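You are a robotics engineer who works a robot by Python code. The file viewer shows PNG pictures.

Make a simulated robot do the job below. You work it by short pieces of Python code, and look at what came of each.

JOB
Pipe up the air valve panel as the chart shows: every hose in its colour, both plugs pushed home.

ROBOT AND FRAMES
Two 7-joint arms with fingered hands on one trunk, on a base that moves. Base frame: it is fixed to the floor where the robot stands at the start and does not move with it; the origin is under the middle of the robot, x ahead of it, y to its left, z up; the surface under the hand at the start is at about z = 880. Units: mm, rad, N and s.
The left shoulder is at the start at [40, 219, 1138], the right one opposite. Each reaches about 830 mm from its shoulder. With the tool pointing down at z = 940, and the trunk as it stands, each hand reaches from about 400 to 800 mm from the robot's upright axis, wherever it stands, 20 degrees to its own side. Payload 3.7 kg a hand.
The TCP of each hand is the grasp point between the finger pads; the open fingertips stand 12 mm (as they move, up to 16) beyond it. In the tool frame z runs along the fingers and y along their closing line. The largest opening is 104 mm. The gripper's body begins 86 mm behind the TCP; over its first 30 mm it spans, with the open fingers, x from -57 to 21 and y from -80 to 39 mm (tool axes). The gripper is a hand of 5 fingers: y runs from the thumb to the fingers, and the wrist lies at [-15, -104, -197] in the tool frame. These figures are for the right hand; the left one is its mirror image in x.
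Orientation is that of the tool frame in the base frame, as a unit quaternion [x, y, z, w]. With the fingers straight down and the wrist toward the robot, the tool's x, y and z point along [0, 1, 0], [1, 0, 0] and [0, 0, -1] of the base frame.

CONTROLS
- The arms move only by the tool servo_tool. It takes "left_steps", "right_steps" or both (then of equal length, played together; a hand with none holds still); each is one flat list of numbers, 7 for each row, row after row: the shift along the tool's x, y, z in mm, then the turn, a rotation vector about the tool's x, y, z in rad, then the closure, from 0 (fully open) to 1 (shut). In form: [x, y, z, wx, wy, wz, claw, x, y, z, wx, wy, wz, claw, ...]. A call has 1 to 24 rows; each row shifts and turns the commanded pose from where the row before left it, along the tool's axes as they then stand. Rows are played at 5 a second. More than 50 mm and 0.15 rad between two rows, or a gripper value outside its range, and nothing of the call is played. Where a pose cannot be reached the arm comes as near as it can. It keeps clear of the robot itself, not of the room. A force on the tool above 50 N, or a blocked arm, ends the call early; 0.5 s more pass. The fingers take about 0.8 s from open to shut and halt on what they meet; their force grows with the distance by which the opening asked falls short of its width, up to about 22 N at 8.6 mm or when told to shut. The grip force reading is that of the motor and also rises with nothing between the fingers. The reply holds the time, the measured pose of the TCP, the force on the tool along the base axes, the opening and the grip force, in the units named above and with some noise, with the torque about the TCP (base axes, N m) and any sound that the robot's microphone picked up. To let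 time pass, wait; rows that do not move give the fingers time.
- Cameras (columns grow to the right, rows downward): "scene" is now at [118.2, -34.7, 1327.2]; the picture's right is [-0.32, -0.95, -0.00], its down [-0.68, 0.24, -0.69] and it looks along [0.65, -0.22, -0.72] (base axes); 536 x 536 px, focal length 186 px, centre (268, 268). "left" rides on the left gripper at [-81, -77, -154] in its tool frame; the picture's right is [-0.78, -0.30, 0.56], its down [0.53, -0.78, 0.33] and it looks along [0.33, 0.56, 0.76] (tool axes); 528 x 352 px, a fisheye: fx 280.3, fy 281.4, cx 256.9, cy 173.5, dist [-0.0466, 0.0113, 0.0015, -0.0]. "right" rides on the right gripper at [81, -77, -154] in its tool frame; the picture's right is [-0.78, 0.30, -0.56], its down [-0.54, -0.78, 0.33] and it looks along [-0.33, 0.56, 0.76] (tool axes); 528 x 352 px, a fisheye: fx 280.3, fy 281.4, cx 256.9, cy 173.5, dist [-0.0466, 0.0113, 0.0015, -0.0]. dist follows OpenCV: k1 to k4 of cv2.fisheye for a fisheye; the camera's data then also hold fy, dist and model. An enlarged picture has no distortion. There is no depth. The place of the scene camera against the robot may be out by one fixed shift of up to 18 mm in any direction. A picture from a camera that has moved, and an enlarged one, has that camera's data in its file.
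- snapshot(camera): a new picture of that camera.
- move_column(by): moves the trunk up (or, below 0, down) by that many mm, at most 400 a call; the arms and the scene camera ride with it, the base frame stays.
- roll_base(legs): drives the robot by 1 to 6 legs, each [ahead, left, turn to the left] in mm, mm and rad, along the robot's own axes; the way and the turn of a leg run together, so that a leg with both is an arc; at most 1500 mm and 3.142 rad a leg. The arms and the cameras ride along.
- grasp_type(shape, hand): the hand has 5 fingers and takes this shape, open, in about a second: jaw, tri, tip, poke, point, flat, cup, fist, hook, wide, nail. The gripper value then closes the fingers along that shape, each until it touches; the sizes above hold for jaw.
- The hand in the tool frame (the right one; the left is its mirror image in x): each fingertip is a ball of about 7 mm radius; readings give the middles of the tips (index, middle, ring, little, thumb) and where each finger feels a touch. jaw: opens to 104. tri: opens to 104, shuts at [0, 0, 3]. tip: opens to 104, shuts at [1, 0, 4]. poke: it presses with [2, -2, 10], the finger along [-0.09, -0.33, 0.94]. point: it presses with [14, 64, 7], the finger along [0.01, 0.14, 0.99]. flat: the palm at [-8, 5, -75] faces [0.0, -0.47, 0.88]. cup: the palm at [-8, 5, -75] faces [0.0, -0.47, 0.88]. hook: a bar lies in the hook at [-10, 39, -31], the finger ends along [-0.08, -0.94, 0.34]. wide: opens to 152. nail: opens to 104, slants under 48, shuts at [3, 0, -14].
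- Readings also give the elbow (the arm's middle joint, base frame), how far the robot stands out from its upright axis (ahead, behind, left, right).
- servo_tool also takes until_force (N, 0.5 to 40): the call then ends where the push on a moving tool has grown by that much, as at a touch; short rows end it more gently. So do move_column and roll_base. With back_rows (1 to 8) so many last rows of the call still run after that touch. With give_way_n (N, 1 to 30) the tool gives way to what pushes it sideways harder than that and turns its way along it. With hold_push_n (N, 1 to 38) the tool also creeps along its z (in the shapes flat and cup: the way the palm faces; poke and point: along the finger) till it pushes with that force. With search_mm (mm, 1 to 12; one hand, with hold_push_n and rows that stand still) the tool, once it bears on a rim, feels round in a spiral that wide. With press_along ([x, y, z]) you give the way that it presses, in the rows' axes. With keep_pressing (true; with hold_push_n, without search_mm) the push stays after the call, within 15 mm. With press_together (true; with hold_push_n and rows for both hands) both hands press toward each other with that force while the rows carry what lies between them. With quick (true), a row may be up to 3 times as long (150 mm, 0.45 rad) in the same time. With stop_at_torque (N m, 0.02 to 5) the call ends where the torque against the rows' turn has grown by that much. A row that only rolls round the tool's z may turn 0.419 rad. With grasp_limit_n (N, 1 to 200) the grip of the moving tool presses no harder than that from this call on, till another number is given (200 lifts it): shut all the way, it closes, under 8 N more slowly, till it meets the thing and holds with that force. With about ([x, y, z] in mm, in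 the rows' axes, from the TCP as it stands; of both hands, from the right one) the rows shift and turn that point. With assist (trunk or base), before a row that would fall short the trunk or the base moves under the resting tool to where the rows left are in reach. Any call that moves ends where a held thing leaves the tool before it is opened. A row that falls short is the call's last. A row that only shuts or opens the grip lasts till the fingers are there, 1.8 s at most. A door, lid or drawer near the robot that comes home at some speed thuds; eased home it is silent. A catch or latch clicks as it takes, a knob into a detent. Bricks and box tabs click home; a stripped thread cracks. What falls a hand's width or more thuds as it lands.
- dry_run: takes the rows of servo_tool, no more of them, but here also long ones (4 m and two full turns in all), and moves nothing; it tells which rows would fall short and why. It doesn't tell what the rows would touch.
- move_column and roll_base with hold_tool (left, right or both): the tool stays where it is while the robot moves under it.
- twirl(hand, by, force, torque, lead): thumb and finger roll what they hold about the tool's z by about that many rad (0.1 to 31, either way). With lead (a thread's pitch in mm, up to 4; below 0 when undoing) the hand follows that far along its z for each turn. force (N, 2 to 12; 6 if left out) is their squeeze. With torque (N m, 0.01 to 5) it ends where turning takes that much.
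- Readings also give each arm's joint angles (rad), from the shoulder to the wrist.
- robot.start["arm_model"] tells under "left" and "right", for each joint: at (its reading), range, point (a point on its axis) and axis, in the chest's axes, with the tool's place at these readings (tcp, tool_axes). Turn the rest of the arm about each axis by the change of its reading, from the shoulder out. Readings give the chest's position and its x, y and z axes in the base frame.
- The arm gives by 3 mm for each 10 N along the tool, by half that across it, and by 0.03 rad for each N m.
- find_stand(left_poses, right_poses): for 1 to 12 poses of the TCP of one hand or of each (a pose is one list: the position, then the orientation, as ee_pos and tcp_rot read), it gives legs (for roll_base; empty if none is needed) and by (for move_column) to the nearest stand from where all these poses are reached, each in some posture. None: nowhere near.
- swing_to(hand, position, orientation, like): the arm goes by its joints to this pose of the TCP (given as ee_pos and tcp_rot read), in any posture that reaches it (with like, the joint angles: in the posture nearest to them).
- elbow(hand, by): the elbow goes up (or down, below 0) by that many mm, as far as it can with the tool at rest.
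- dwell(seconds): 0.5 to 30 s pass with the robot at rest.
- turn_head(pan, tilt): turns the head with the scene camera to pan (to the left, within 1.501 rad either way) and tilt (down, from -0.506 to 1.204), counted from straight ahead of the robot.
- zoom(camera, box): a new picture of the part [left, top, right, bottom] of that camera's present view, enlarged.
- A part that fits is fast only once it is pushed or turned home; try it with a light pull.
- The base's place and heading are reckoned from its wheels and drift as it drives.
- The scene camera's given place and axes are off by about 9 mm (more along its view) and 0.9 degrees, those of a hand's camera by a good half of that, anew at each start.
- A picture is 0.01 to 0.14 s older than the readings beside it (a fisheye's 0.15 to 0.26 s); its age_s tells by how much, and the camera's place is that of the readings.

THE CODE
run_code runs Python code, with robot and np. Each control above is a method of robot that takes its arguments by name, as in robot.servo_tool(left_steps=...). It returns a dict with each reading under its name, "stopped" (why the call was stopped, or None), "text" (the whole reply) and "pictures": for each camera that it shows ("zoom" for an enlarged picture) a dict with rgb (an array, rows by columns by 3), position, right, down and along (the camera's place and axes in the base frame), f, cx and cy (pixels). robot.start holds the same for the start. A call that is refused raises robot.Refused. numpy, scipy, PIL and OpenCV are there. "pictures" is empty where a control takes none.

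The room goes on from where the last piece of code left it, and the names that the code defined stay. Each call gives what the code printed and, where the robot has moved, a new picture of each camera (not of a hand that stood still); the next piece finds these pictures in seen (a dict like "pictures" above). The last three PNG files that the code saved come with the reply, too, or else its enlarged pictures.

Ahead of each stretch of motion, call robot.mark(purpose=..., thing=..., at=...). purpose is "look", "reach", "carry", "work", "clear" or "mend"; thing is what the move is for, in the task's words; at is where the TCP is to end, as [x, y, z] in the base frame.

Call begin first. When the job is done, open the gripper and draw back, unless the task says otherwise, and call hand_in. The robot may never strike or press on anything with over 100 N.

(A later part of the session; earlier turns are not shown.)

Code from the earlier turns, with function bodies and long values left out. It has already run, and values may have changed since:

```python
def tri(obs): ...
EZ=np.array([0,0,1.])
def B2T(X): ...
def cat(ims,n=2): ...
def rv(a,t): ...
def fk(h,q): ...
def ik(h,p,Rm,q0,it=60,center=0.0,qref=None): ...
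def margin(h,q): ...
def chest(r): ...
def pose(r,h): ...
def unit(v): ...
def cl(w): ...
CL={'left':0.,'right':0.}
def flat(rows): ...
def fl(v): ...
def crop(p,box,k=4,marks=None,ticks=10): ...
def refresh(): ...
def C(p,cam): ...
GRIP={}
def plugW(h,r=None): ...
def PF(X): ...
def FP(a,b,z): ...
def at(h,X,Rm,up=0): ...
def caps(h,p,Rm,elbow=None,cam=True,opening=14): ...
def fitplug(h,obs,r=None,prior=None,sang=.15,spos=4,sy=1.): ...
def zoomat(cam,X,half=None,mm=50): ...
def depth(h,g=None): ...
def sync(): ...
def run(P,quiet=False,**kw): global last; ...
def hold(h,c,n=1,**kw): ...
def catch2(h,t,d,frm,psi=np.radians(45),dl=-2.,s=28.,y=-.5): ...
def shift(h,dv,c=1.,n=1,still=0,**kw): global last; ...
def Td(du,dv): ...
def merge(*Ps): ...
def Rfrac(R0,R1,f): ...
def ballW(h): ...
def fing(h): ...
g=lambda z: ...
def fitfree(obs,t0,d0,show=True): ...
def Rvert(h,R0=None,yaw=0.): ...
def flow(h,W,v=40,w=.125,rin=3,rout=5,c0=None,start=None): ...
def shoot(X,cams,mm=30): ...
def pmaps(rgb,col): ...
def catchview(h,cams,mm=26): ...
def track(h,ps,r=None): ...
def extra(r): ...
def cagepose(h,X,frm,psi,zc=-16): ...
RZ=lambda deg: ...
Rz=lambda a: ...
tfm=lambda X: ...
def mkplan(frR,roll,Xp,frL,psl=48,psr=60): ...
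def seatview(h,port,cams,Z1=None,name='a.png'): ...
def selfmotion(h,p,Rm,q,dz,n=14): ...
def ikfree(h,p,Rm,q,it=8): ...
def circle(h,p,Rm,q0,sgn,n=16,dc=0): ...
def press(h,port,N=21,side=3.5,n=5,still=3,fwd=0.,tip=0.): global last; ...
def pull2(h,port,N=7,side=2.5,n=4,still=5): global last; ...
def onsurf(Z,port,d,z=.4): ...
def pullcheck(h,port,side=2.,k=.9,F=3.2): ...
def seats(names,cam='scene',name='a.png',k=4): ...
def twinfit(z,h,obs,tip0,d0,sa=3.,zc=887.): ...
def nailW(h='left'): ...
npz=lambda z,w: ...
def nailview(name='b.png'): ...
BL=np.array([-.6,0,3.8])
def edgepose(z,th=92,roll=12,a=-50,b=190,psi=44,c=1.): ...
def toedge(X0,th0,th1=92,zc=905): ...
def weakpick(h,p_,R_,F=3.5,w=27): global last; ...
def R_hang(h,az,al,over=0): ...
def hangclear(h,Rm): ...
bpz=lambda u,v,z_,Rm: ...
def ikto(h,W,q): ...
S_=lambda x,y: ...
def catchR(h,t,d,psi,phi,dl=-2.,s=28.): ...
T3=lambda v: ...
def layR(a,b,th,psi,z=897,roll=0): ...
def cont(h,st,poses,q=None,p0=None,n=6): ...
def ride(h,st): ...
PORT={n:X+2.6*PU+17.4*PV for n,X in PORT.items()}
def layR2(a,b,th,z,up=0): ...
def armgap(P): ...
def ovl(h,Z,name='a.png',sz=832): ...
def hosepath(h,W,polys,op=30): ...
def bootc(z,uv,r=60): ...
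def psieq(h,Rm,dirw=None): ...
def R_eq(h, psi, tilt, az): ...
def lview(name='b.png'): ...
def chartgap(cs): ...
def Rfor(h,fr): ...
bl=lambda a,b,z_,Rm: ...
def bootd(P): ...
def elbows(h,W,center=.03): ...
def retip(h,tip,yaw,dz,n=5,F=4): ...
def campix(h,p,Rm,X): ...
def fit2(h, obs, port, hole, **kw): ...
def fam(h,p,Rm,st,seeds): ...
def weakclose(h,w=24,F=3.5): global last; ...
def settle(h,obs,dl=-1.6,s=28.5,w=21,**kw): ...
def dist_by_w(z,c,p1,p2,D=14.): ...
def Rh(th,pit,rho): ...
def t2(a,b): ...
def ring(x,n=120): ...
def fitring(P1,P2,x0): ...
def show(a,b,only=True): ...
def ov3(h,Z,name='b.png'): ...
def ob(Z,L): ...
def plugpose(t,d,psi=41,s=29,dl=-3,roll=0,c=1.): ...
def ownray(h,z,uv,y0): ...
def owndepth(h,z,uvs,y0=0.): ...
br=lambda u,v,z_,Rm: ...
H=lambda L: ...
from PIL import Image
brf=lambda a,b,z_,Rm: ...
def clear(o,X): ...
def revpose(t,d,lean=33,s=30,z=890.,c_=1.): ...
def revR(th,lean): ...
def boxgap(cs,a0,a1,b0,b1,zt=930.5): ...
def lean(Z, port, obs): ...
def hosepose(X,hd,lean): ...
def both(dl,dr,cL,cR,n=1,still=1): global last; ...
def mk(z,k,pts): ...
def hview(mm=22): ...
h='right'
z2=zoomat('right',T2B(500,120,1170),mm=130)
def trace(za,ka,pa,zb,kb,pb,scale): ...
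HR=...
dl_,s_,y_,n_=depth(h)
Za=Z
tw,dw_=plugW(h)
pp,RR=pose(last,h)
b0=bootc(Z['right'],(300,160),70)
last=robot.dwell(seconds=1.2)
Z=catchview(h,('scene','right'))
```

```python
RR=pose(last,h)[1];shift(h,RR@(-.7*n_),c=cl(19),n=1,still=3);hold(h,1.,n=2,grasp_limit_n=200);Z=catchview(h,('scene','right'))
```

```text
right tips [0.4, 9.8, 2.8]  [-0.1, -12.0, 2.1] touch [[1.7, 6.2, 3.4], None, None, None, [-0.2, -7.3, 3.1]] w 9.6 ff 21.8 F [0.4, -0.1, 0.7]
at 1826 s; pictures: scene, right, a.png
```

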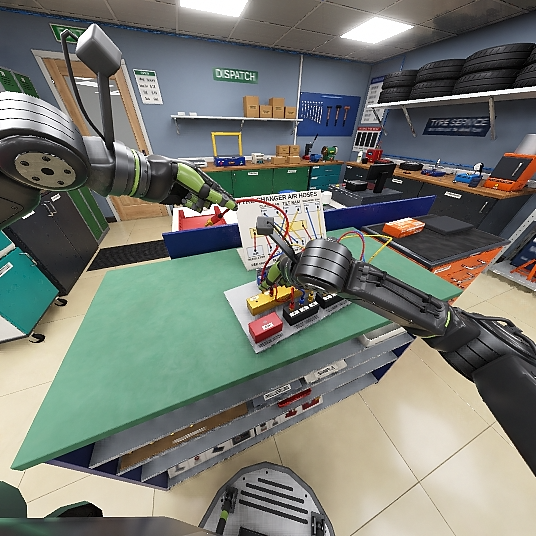

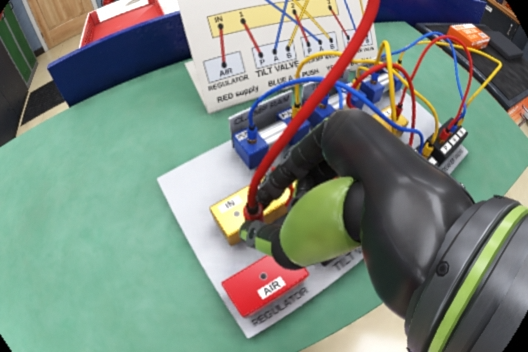

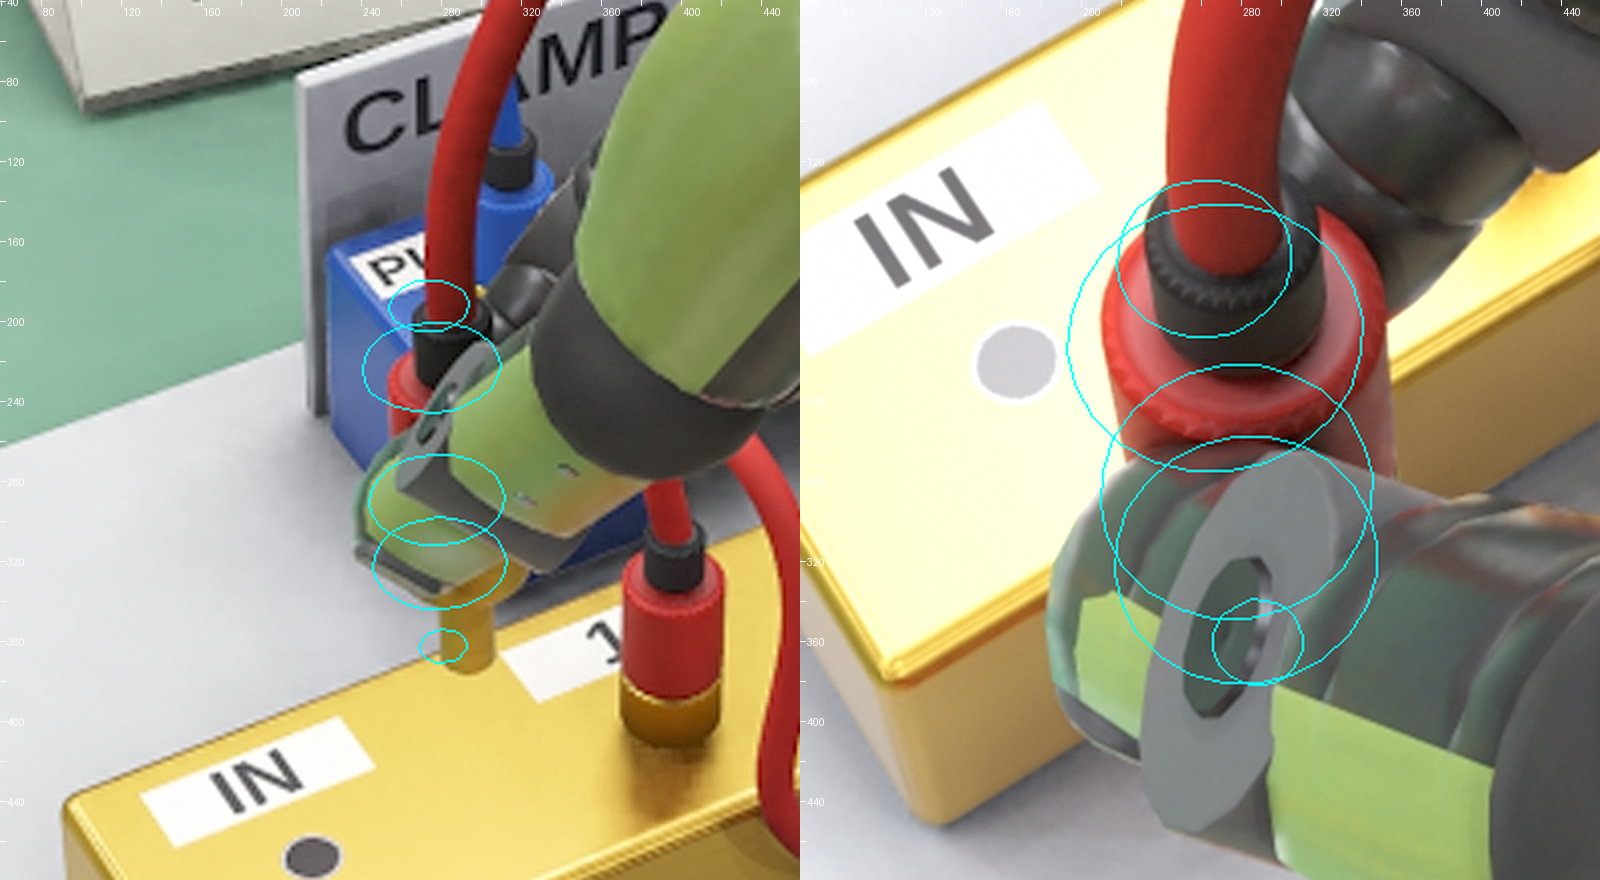

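```python
fitplug('right',[(Z['right'],'right',47,(276,158)),(Z['right'],'right',40,(280,200)),(Z['scene'],'scene',47,(285,200)),(Z['scene'],'scene',0,(293,368))],spos=4,sy=1,sang=.12);depth('right');owndepth('right',Z['right'],[(276,158),(280,200)],y0=-.8)
pp,RR=pose(last,'left');X2=pp+RR@np.array([48,0,-15]);Z2=shoot(X2,('scene','right','left'),50)
cat([crop(g(x),(100,60,420,460),2,ticks=20) for x in Z2.values()],3).save('a.png')
```

```text
right tip [-20.7   0.3  29.4] centre [-2.1 -1.2  5.9] y0 -0.8 psi 38.5 side 2.8 res/sigma [ 0.4  0.2  0.5 -0.5 -0.4 -0.  -0.  -0. ]
   right depth offset -0.7 (+ is outward), grip 33.3 from tip, y -1.3
[0.3, 0.4] [array([ 8. , -0.8, -5. ]), array([ 2.9, -0.8,  1.5])]
at 1826 s; pictures: a.png
```

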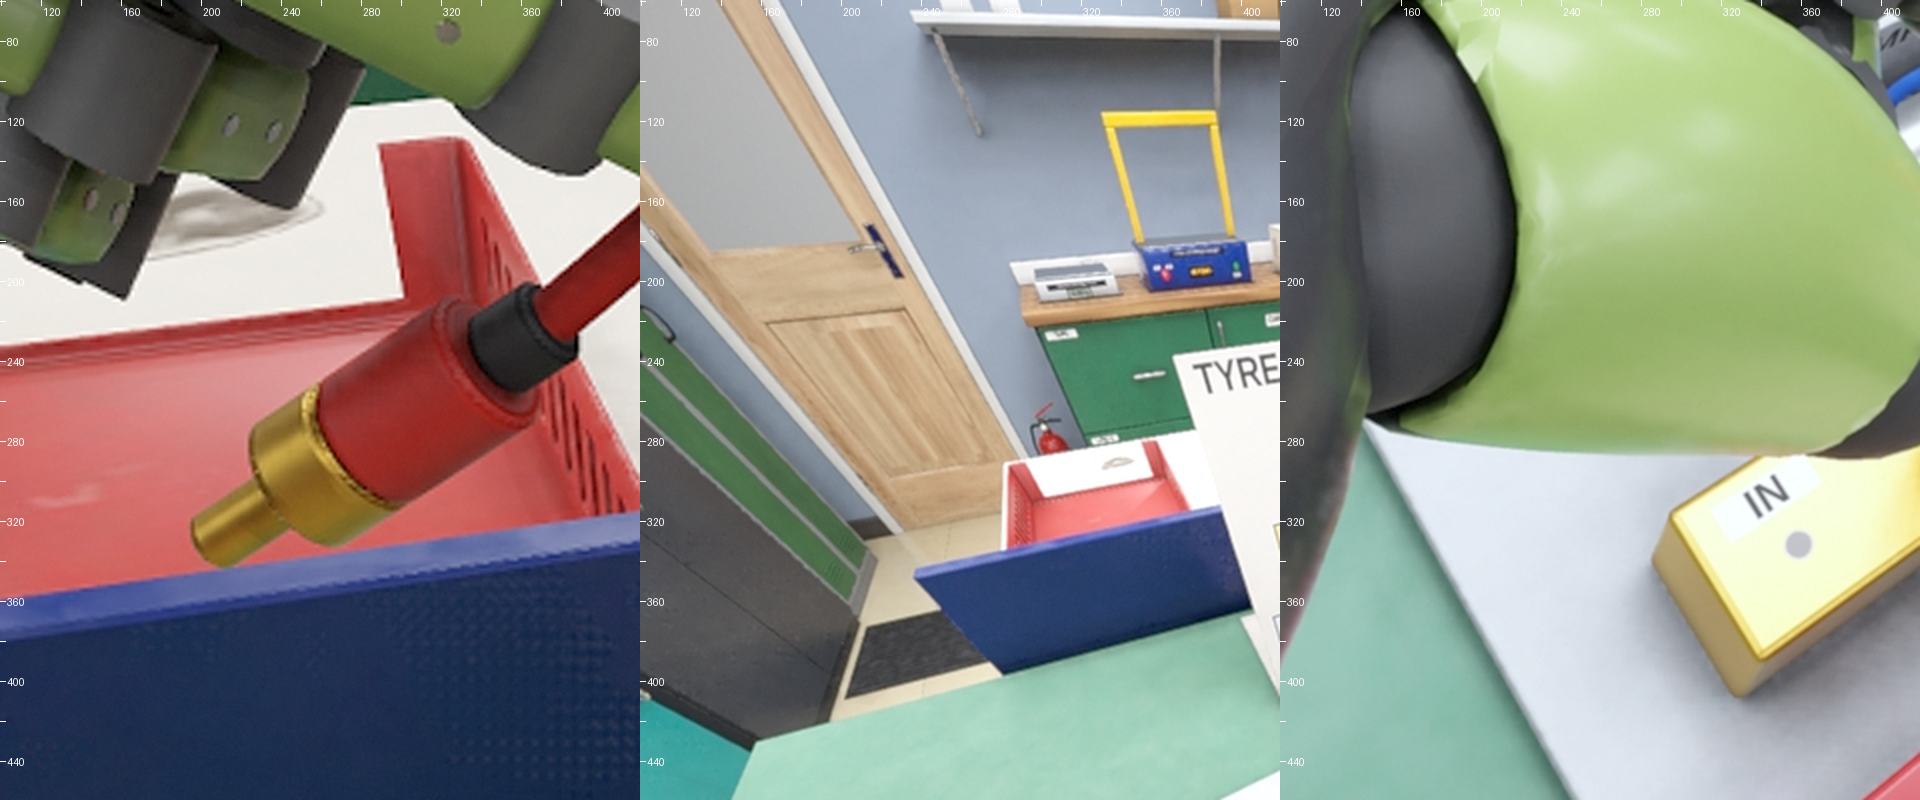

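```python
k_=z2['rgb'].shape[0]/800
t2,d2=fitfree([(Z2['scene'],'scene',0,(203,328),.5),(Z2['scene'],'scene',47,(366,222),.5),(z2,'right',0,np.array([117,346])*k_,1.5),(z2,'right',47,np.array([80,270])*k_,1.5)],X2,unit(X2-ballW('left')))
pp,RR=pose(last,'left');G2=(RR.T@(t2-pp),RR.T@d2);print(G2,G2[0]-47*G2[1],T3(d2))
```

```text
tip [ -96.9   79.  1216.2] dir [-0.6  0.6 -0.6] res [-0.3 -0.6  0.6 -0.8  0.1  1.7 -1.   1.9]
(array([ 70.9,  14.8, -22.3]), array([ 0.9,  0.3, -0.4])) [29.1  1.5 -5.3] [-0.7  0.5 -0.6]
at 1826 s; pictures: none, as the robot has not moved
```

```python
c,Cm=chest(last);GRIP['left']=G2
def Rleft(hd,dt):
    # tool direction dt points straight down; the tool's z has heading hd (T frame)
    dt=unit(np.array(dt,float));zt=unit(np.array([0,0,1.])-dt*dt[2]);zw=Td(np.cos(np.radians(hd)),np.sin(np.radians(hd)))
    return np.c_[-EZ,zw,np.cross(-EZ,zw)]@np.c_[dt,zt,np.cross(dt,zt)].T
qn=np.array(last['left_joint angles'])
for hd in(5,-10,-25):
  for dt in(G2[1],(.97,.2,-.12)):
    Rm=Rleft(hd,dt);p=PORT['IN']+72*EZ-Rm@BL;q=qn.copy()
    p0,R0=pose(last,'left')
    for f in np.linspace(0,1,16)[1:]: q,e,er=ik('left',Cm.T@(p0+(p-p0)*f-c),Cm.T@Rfrac(R0,Rm,f),q,it=25,center=0.)
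    el=c+Cm@fk('left',q)[2][3];cs=caps('left',p,Rm,elbow=el)
    print(hd,np.round(dt,2),q.round(2),'e %.1f m %.2f'%(e,margin('left',q)),'elbow',B2T(el).round(),'wrist',B2T(p+Rm@[15,-104,-197]).round(),'cam',PF(p+Rm@[-81,-77,-154]).round(),[round(min(a[2],b[2])-r) for a,b,r in cs][6:],min(boxgap(cs,-12,340,62,104)),min(boxgap(cs,-40,40,-25,25)))
```

```text
5 [ 0.9  0.3 -0.4] [ 0.   0.5 -0.3  2.  -0.5 -0.2  3. ] e 0.0 m 0.03 elbow [ 74. -84. 895.] wrist [318.  71. 946.] cam [-171.   44. 1039.] [959, 942, 924, 940, 926, 910, 905, 936, 904, 1021, 965, 848] 2 38
5 [ 1.   0.2 -0.1] [ 0.2  0.7 -0.6  2.1 -0.5 -0.5  3. ] e 0.0 m 0.03 elbow [ 31. -12. 948.] wrist [311.  69. 984.] cam [-156.   33. 1077.] [972, 955, 937, 964, 949, 932, 929, 963, 941, 1062, 1004, 901] 21 50
-10 [ 0.9  0.3 -0.4] [ 0.1  0.7 -0.5  1.9 -0.2  0.1  2.9] e 0.0 m 0.06 elbow [ 39. -25. 935.] wrist [293. 122. 946.] cam [-174.   94. 1039.] [959, 942, 924, 940, 926, 910, 905, 936, 904, 1021, 965, 888] -3 52
-10 [ 1.   0.2 -0.1] [ 0.3  0.9 -0.6  2.  -0.3 -0.2  3. ] e 0.0 m 0.03 elbow [ 11.  18. 986.] wrist [286. 122. 984.] cam [-163.   79. 1077.] [972, 955, 937, 964, 949, 932, 929, 963, 941, 1062, 1004, 937] 18 63
-25 [ 0.9  0.3 -0.4] [ 0.8  1.  -1.3  1.7  0.8  0.5  2.3] e 0.0 m 0.71 elbow [  27.   79. 1052.] wrist [282. 179. 946.] cam [-165.  142. 1039.] [959, 942, 924, 940, 926, 910, 905, 936, 904, 1021, 965, 899] -2 63
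-25 [ 1.   0.2 -0.1] [ 0.8  1.1 -1.3  1.8  0.8  0.3  2.2] e 0.0 m 0.74 elbow [  14.   81. 1072.] wrist [276. 180. 984.] cam [-158.  125. 1077.] [972, 955, 937, 964, 949, 932, 929, 963, 941, 1062, 1004, 937] 18 76
at 1826 s; pictures: none, as the robot has not moved
```

```python
from scipy.interpolate import splprep,splev
from scipy.optimize import minimize
u_=Td(np.cos(np.radians(-14)),np.sin(np.radians(-14)));tw,dw_=plugW('right');b1=tw-47*dw_
pts=np.vstack([b1,HR[::-1][1:],ballW('left')+45*u_+18*EZ,ballW('left'),t2-47*d2]);xy=np.c_[(pts-b1)@u_,(pts-b1)[:,2]];print(xy.round())
tck,_=splprep(xy.T,s=40,k=3);S=np.array(splev(np.linspace(0,1,400),tck)).T;sl=np.r_[0,np.cumsum(np.linalg.norm(np.diff(S,axis=0),axis=1))];Lh=sl[-1];print(Lh)
N=32;ds=Lh/N;Pn=np.c_[np.interp(np.arange(N+1)*ds,sl,S[:,0]),np.interp(np.arange(N+1)*ds,sl,S[:,1])];th=np.unwrap(np.arctan2(*np.diff(Pn,axis=0).T[::-1]))
def sim(W,EI,lean,wm=.028):
    mid=(Pn[1:]+Pn[:-1])/2;kap0=[]
    for i in range(1,N):
        M=(-(0-Pn[i,0])*W-((mid[:i,0]-Pn[i,0])*wm*ds).sum()) if i*ds<Lh-30 else 0   # moment of the lower part about node i
        kap0.append(th[i]-th[i-1]+M*ds/EI)
    kap0=np.array(kap0);t0=np.radians(90+lean)
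    def shape(x):
        a=np.r_[t0,x];return a,np.vstack([[0,0],np.cumsum(np.c_[np.cos(a),np.sin(a)]*ds,axis=0)])
    def E(x):
        a,p=shape(x);return EI/ds/2*((np.diff(a)-kap0)**2).sum()+wm*ds*((p[1:,1]+p[:-1,1])/2).sum()+W*(p[-1,1]+22*np.sin(a[-1]))
    x=minimize(E,np.linspace(t0,np.radians(270),N)[1:].clip(0,9)*0+np.minimum(t0+np.arange(1,N)*.18,np.radians(270))).x;a,p=shape(x);tip=p[-1]+47*np.array([np.cos(a[-1]),np.sin(a[-1])])
    return tip.round(),round(np.degrees(a[-1])-270),p[:,1].max().round(),np.round(kap0[::4]/ds*1000)
for W_,EI in((20,96000),(20,160000),(10,70000),(10,140000)):
    for ln in(0,20): print(W_,EI,ln,sim(W_,EI,ln))
```

```text
[[  0.   0.]
 [ 15.  50.]
 [ 35.  85.]
 [ 54. 115.]
 [ 58. 141.]
 [ 30. 180.]
 [ -8. 203.]
 [-53. 185.]
 [-77. 165.]]
327.6717904981554
20 96000 0 (array([ -44., -134.]), 21, np.float64(90.0), array([-16.,  -1.,  11.,  27.,  25.,  16.,  10.,  -6.]))
20 96000 20 (array([ -61., -169.]), 22, np.float64(63.0), array([-16.,  -1.,  11.,  27.,  25.,  16.,  10.,  -6.]))
20 160000 0 (array([-44., -85.]), 29, np.float64(116.0), array([-16.,  -2.,   8.,  22.,  21.,  14.,  13.,   1.]))
20 160000 20 (array([ -66., -119.]), 32, np.float64(89.0), array([-16.,  -2.,   8.,  22.,  21.,  14.,  13.,   1.]))
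10 70000 0 (array([ -46., -122.]), 24, np.float64(95.0), array([-16.,  -2.,   9.,  24.,  23.,  14.,  10.,  -5.]))
10 70000 20 (array([ -62., -158.]), 26, np.float64(68.0), array([-16.,  -2.,   9.,  24.,  23.,  14.,  10.,  -5.]))
10 140000 0 (array([-52., -56.]), 29, np.float64(129.0), array([-16.,  -3.,   6.,  19.,  19.,  13.,  13.,   4.]))
10 140000 20 (array([-72., -89.]), 36, np.float64(104.0), array([-16.,  -3.,   6.,  19.,  19.,  13.,  13.,   4.]))
at 1826 s; pictures: none, as the robot has not moved
```

```python
c,Cm=chest(last);Rr0=pose(last,'right')[1];Rr1=rv(unit(np.cross(EZ,-u_)),np.radians(17))@Rvert('right');print(T3(Rr1@GRIP['right'][1]))
WR=flow('right',[at('right',FP(22,10,1105),Rr1)],v=6,w=.03,rin=3,rout=4);b1=FP(22,10,1105)-47*Rr1@GRIP['right'][1];print(PF(b1))
WL=flow('left',[hosepose(b1-105*u_+70*EZ,-14,63),hosepose(b1-112*u_+0*EZ,-14,70),hosepose(b1-88*u_-52*EZ,-14,73)],v=13,w=.05,rin=3,rout=5)
P=merge({'left':WL},{'right':WR});print(len(WL),len(WR));track('left',P['left']);track('right',P['right']);print(armgap(P));elbows('left',P['left'],0.);print(PF(WL[-1][0]),PF(WL[-1][0]+WL[-1][1]@G2[0]),PF(WR[-1][0]+Rr1@[81,-77,-154]))
```

```text
[ 0.3 -0.1 -1. ]
[   9.3   15.3 1149.9]
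19 16
  track left end [ 1.28  1.54 -1.45  2.37  0.36 -0.28  2.51] min margin 0.14 maxerr 0.0 elbow over table z 1176
  track right end [ 1.66  0.2  -1.26  1.87  0.94 -1.66  1.83] min margin 0.34 maxerr 0.0 elbow over table z 9999
[56, 58, 64, 71, 78, 86, 93, 102, 100, 96, 94, 95, 92, 87, 83, 81, 80, 79, 79]
[[ -13  -48  -75  -90  -94  -84  -79]
 [  84   57   28    8    2   16   23]
 [1222 1205 1193 1187 1185 1180 1178]]
[ -75.5   50.4 1098.5] [-108.7   80.2 1037.2] [ -64.2  -36.1 1306. ]
at 1826 s; pictures: none, as the robot has not moved
```

```python
robot.mark(purpose='carry',thing='red hose for regulator AIR to manifold IN',at=fl(P['left'][-1][0]))
run(P);fing('left');fing('right');print(B2T(np.array(last['left_elbow'])),np.round(last['left_joint angles'],2));refresh()
z=zoomat('scene',FP(-30,30,1140),mm=150);z2=zoomat('left',FP(-20,30,1150),mm=110);z3=zoomat('right',FP(-30,30,1120),mm=110);cat([Image.fromarray(g(x)['rgb']).resize((660,660),Image.LANCZOS) for x in(z,z2,z3)],3).save('b.png')
```

```text
left err [2.1 0.7 1.3] rot 0.008
   right err [ 0.8 -0.4 -0.6] rot 0.007
  left tips [-1.7, 4.5, 4.2]  [-0.9, -9.1, 4.5] touch None w 0.3 ff 5.6 F [-0.7, -0.9, 0.1]
  right tips [0.4, 9.8, 2.8]  [-0.1, -12.0, 2.1] touch [[0.8, 5.7, 2.8], None, None, None, [-0.3, -7.2, 2.6]] w 9.5 ff 22.0 F [0.9, -0.4, -1.1]
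[ -75.    16.3 1179.3] [ 1.4  1.5 -1.5  2.4  0.4 -0.3  2.5]
at 1836 s; pictures: scene, right, left, b.png
```

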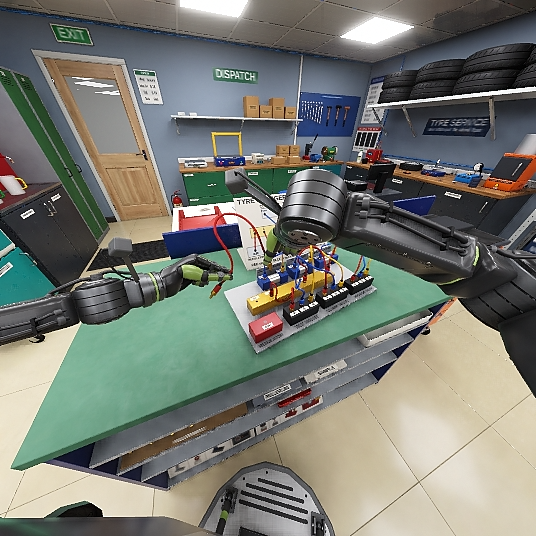

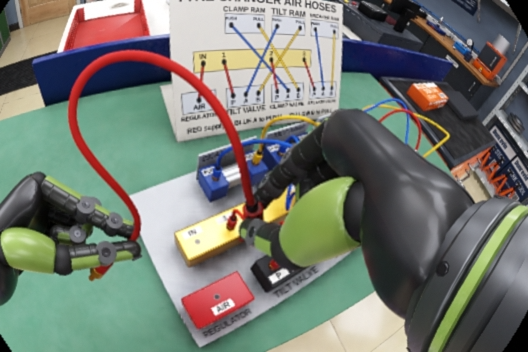

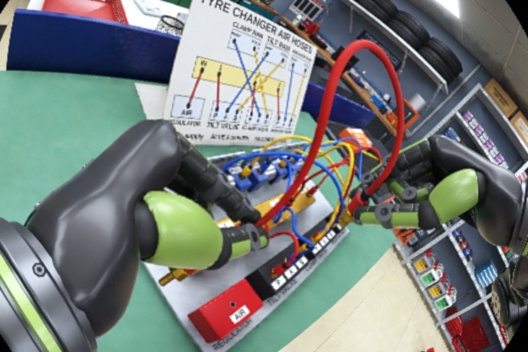

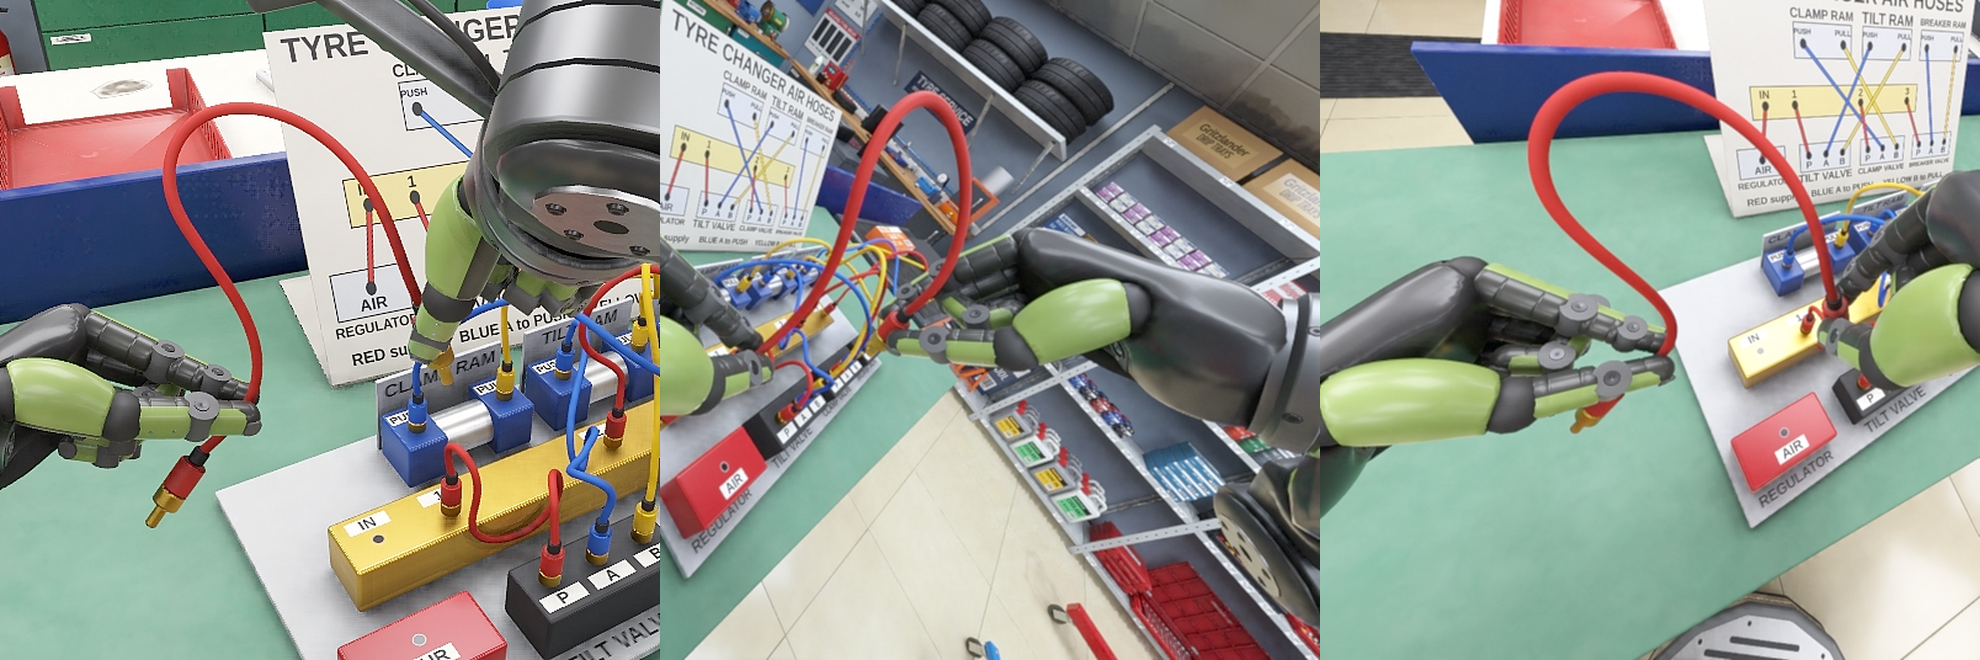

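```python
h='left';robot.mark(purpose='clear',thing='red hose, to take its second plug',at=fl(pose(last,h)[0]))
last=robot.servo_tool(left_steps=flat([[0,0,0,0,0,0,cl(w)] for w in(3,6,10,16,24,28)]),grasp_limit_n=200);CL[h]=cl(28);print(extra(last));last=robot.dwell(seconds=4);sync();fing('left');fing('right')
z=zoomat('scene',FP(-30,30,1110),mm=150);z2=zoomat('left',FP(-40,30,1110),mm=110);z3=zoomat('right',FP(-30,30,1100),mm=110);cat([Image.fromarray(g(x)['rgb']).resize((660,660),Image.LANCZOS) for x in(z,z2,z3)],3).save('b.png')
```

```text
[]
  left tips [0.4, 21.3, 3.8]  [-0.1, -22.3, 2.9] touch None w 25.7 ff 0.0 F [0.7, 0.1, -0.6]
  right tips [0.3, 9.7, 3.7]  [-0.1, -12.0, 2.1] touch [[0.7, 5.6, 2.6], None, None, None, [0.2, -6.7, 3.6]] w 8.8 ff 22.3 F [0.5, -0.7, -0.7]
at 1848 s; pictures: scene, left, b.png
```

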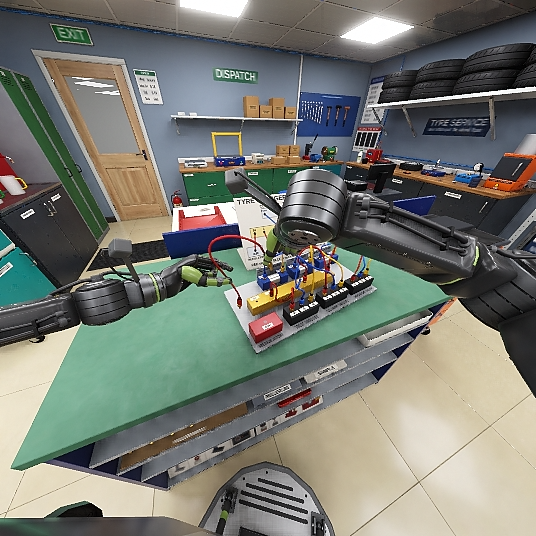

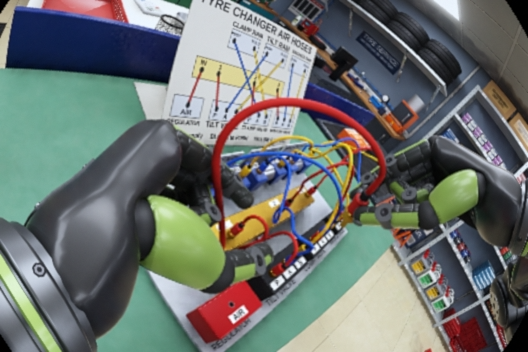

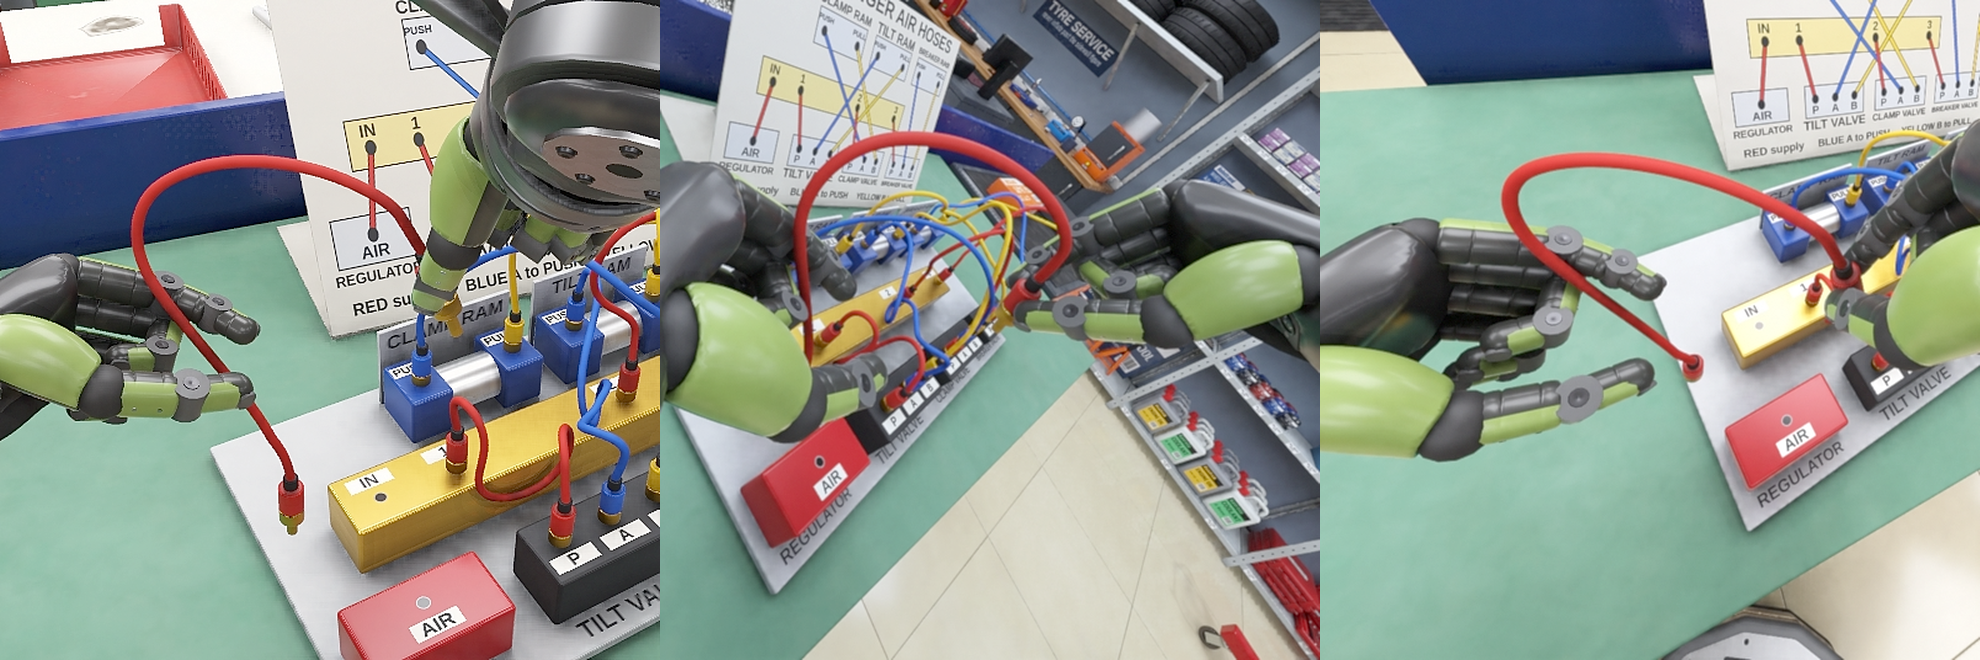

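```python
k_=z['rgb'].shape[0]/660;k3=z3['rgb'].shape[0]/660
X0,_=tri([(C(z,'scene'),291*k_,505*k_),(C(z3,'right'),373*k3,369*k3)]);print(PF(X0),_)
HR=trace(z,'scene',[(285,470),(255,410),(215,360),(170,305),(140,240),(150,195),(200,163),(280,163),(370,195)],z3,'right',[(375,362),(340,335),(280,290),(220,240),(190,195),(205,168),(270,160),(350,170),(440,200),(500,240),(522,268)],660)
Z=shoot(X0,('scene','right'),36);cat([crop(g(x),(60,40,460,480),2,ticks=20) for x in Z.values()],2).save('a.png')
```

```text
[-51.4  55.5 984.2] [0.5, 0.5]
[ -53.   57. 1011.] 0.1; [ -63.   59. 1056.] 0.0; [  1. 393. 824.] 0.1; [ -89.   89. 1110.] 0.0; [ -95.   98. 1143.] 0.0; [ -86.   97. 1163.] 0.3; [ -69.   70. 1188.] 0.1; [ -64.  -14. 1225.] 0.0; [ -12.   27. 1178.] 0.3;
at 1853 s; pictures: a.png
```

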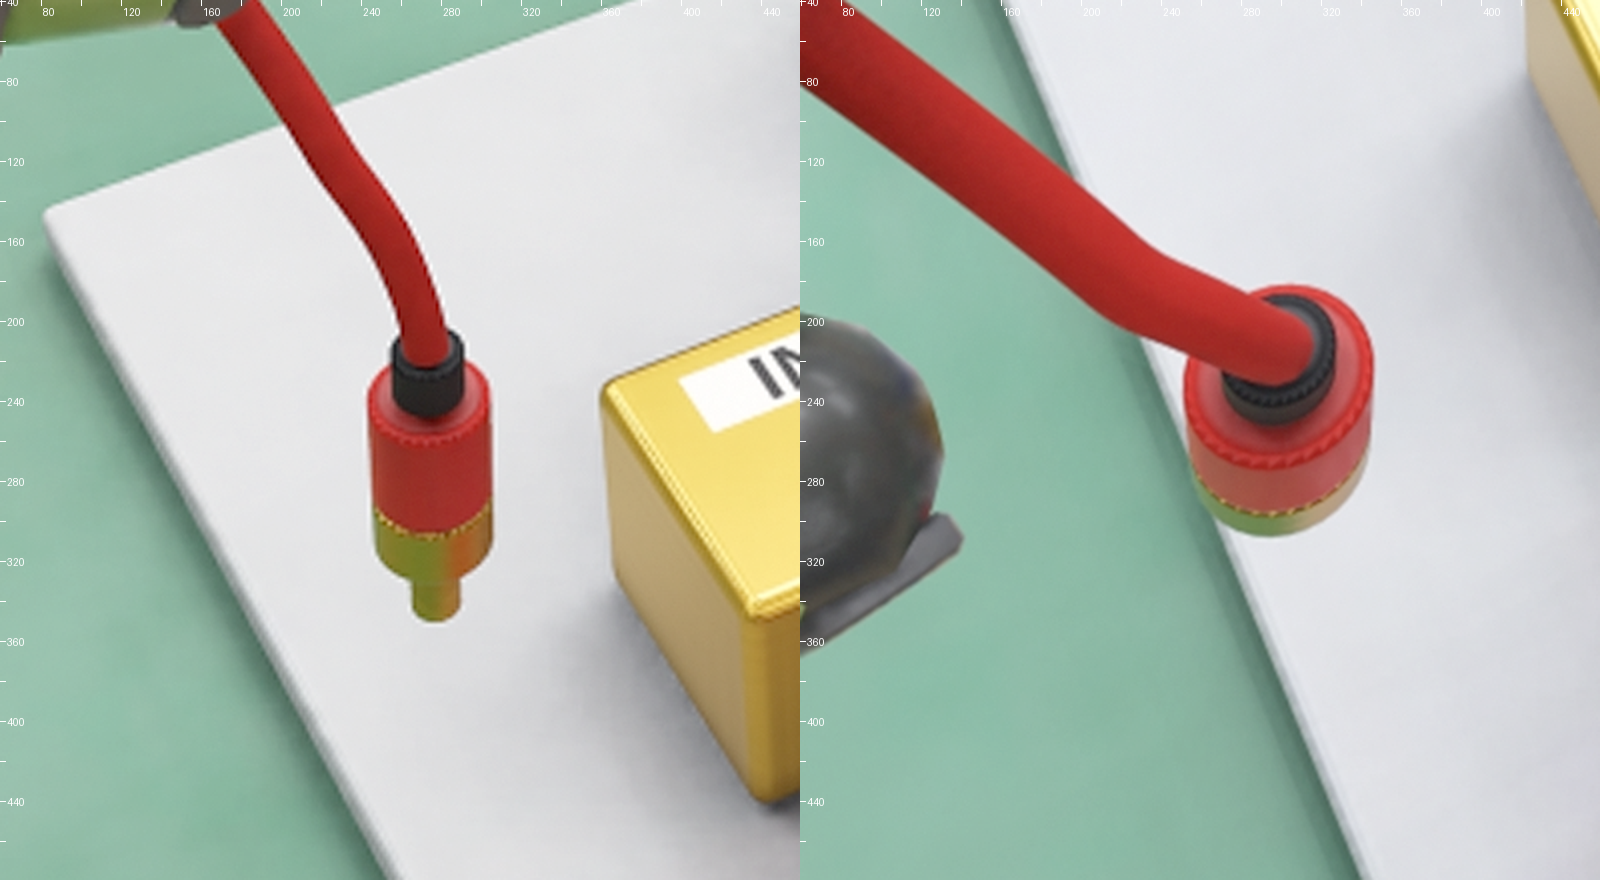

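```python
t,d=fitfree([(Z['scene'],'scene',0,(277.5,341),.4),(Z['scene'],'scene',47,(273,217),.4),(Z['right'],'right',47,(299,214),.4),(Z['right'],'right',14,(295,265),.5)],X0-25*EZ,-EZ);print(T3(d))
h='left';c,Cm=chest(last);pp,RR=pose(last,h)
p1,R1,n1=catch2(h,t,d,-104,np.radians(43),dl=.5,s=30,y=0.);print(np.degrees(np.arcsin(-R1[2,2])),T3(R1[:,2]),T3(R1[:,1]))
W=flow(h,[(p1-20*n1+62*EZ+3*R1[:,1],Rfrac(RR,R1,.45),cl(30)),(p1-10*n1+18*EZ,Rfrac(RR,R1,.9),cl(30)),(p1,R1,cl(25))],v=13,w=.07,rin=2,rout=5);track(h,W);ga=min(armgap({h:W}));print(ga,len(W));elbows(h,W,0.)
HR2=np.array([FP(*x) for x in[(-53,57,1011),(-57,57,1035),(-63,59,1056),(-76,72,1085),(-89,87,1110),(-95,96,1143),(-86,92,1165)]]);hosepath(h,W,[HR2],op=30);print(min(boxgap(caps(h,p1,R1,opening=25),-12,340,62,104)))
```

```text
tip [-52.1  57.9 960.5] dir [-0.   0.1 -1. ] res [-0.2  0.8  1.1 -0.7 -1.1  0.8  0.2 -1.1]
[-0.   0.1 -1. ]
49.72430601293218 [ 0.7  0.  -0.8] [0.1 1.  0.1]
  track left end [ 1.23  1.19 -1.46  2.41  0.41 -1.09  2.15] min margin 0.08 maxerr 0.0 elbow over table z 1140
77 14
[[ -78  -70  -52  -21   -3]
 [  25   34   54   80   92]
 [1176 1174 1170 1161 1154]]
[[ -10   -6   -1    3    7   10   11   10    9    8    9   10   11   11]
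 [1061 1057 1052 1046 1041 1036 1031 1026 1020 1014 1008 1004 1002 1001]]
63
at 1853 s; pictures: none, as the robot has not moved
```

```python
p1,R1,n1=catch2(h,t,d,-113,np.radians(44),dl=.5,s=30,y=0.)
W=flow(h,[(p1-18*n1+62*EZ+4*R1[:,1],Rfrac(RR,R1,.45),cl(30)),(p1-10*n1+18*EZ+1*R1[:,1],Rfrac(RR,R1,.9),cl(30)),(p1-2*n1,R1,cl(28))],v=13,w=.07,rin=2,rout=5);track(h,W);hosepath(h,W,[HR2],op=30)
robot.mark(purpose='reach',thing='hanging plug of the red hose, for manifold IN',at=fl(p1))
run({h:W+[W[-1]]*2});last=robot.dwell(seconds=2);sync();p,Rm=pose(last,h);GRIP[h]=(Rm.T@(t-p),Rm.T@d);depth(h);print(B2T(np.array(last['left_elbow'])),np.round(last['left_joint angles'],2))
Z=catchview(h,('scene','right','left'),mm=30)
```

```text
track left end [ 1.27  1.27 -1.48  2.35  0.54 -0.84  1.96] min margin 0.16 maxerr 0.0 elbow over table z 1151
[[ -10   -4    3    7    5    7    8   10    9   10   11   12   12]
 [1061 1056 1051 1045 1039 1034 1028 1021 1015 1009 1004 1002 1001]]
   left err [0.6 0.6 0.6] rot 0.004
   left depth offset 2.3 (+ is outward), grip 30.7 from tip, y -0.8
[ -19.7   76.5 1166.3] [ 1.4  1.3 -1.6  2.4  0.5 -0.8  2. ]
  left tips [0.4, 21.3, 3.8]  [-0.1, -22.3, 2.9] touch None w 26.3 ff 0.1 F [-0.2, 0.2, -0.9]
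at 1859 s; pictures: scene, left, a.png
```

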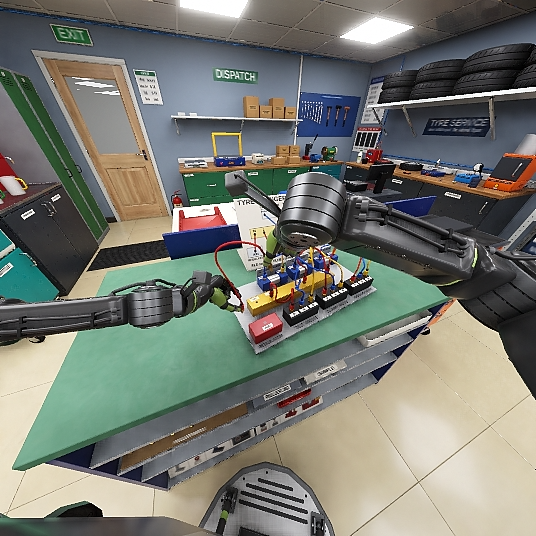

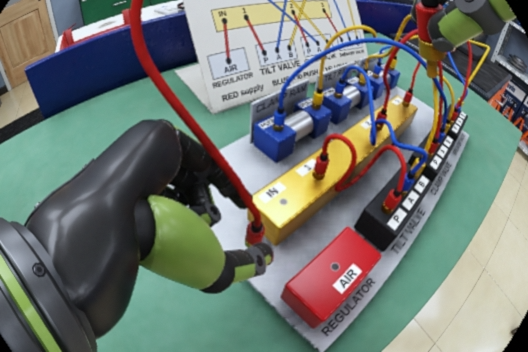

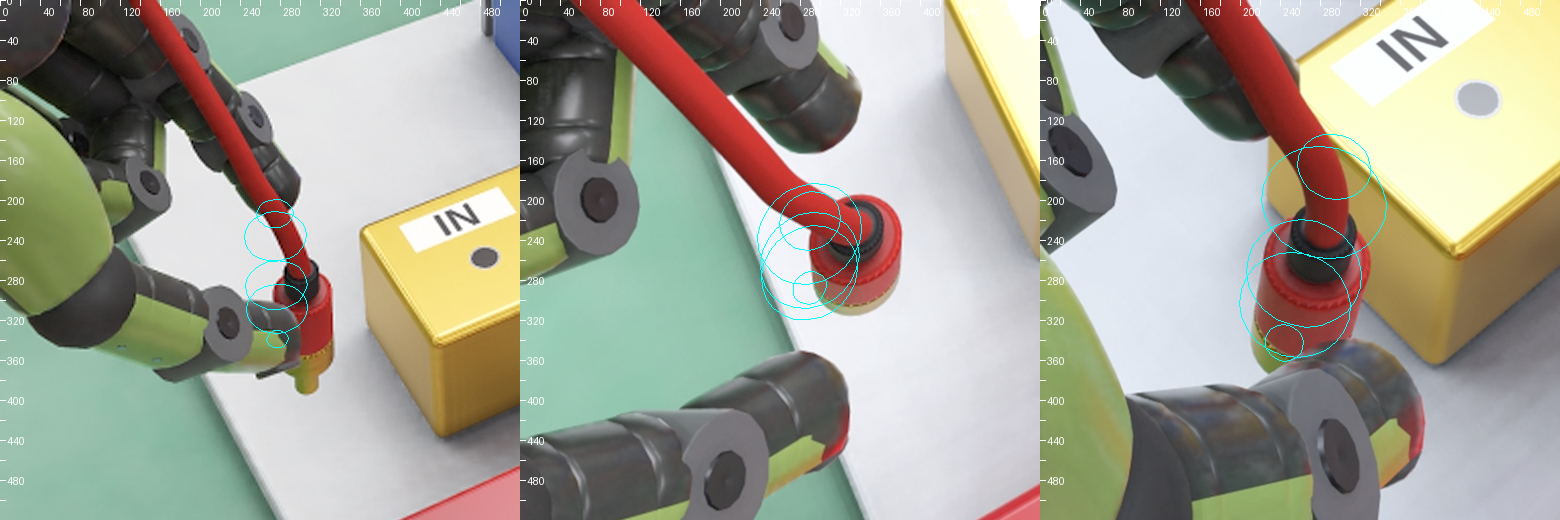

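```python
t,d=fitfree([(Z['scene'],'scene',0,(307,385),.4),(Z['scene'],'scene',47,(301,271),.4),(Z['right'],'right',47,(336,229),.4),(Z['left'],'left',47,(283,234),.4),(Z['left'],'left',22.5,(267,316),.6)],t,d)
p,Rm=pose(last,h);GRIP[h]=(Rm.T@(t-p),Rm.T@d);depth(h)
last=robot.dwell(seconds=2.5);sync();Z=catchview(h,('scene','right','left'),mm=30)
X=plugW('right')[0]-25*plugW('right')[1];Zr={k:zoomat(k,X,mm=34) for k in('left','scene','right')};ov3('right',Zr,'b.png');fing('right')
```

```text
tip [-44.   64.4 932. ] dir [ 0.   0.1 -1. ] res [-0.3  0.4 -0.2  1.2 -2.3 -1.5  2.4 -0.   0.5 -1.2]
   left depth offset 7.5 (+ is outward), grip 59.9 from tip, y 4.2
  left tips [0.4, 21.3, 3.8]  [-0.1, -22.3, 2.9] touch None w 26.3 ff 0.1 F [-0.4, 0.4, -0.2]
  right tips [0.3, 9.7, 3.7]  [-0.3, -12.1, 2.2] touch [[1.0, 6.9, 3.2], None, None, None, [0.1, -6.7, 2.3]] w 9.1 ff 22.0 F [0.6, 0.2, -0.3]
at 1861 s; pictures: scene, a.png, b.png
```

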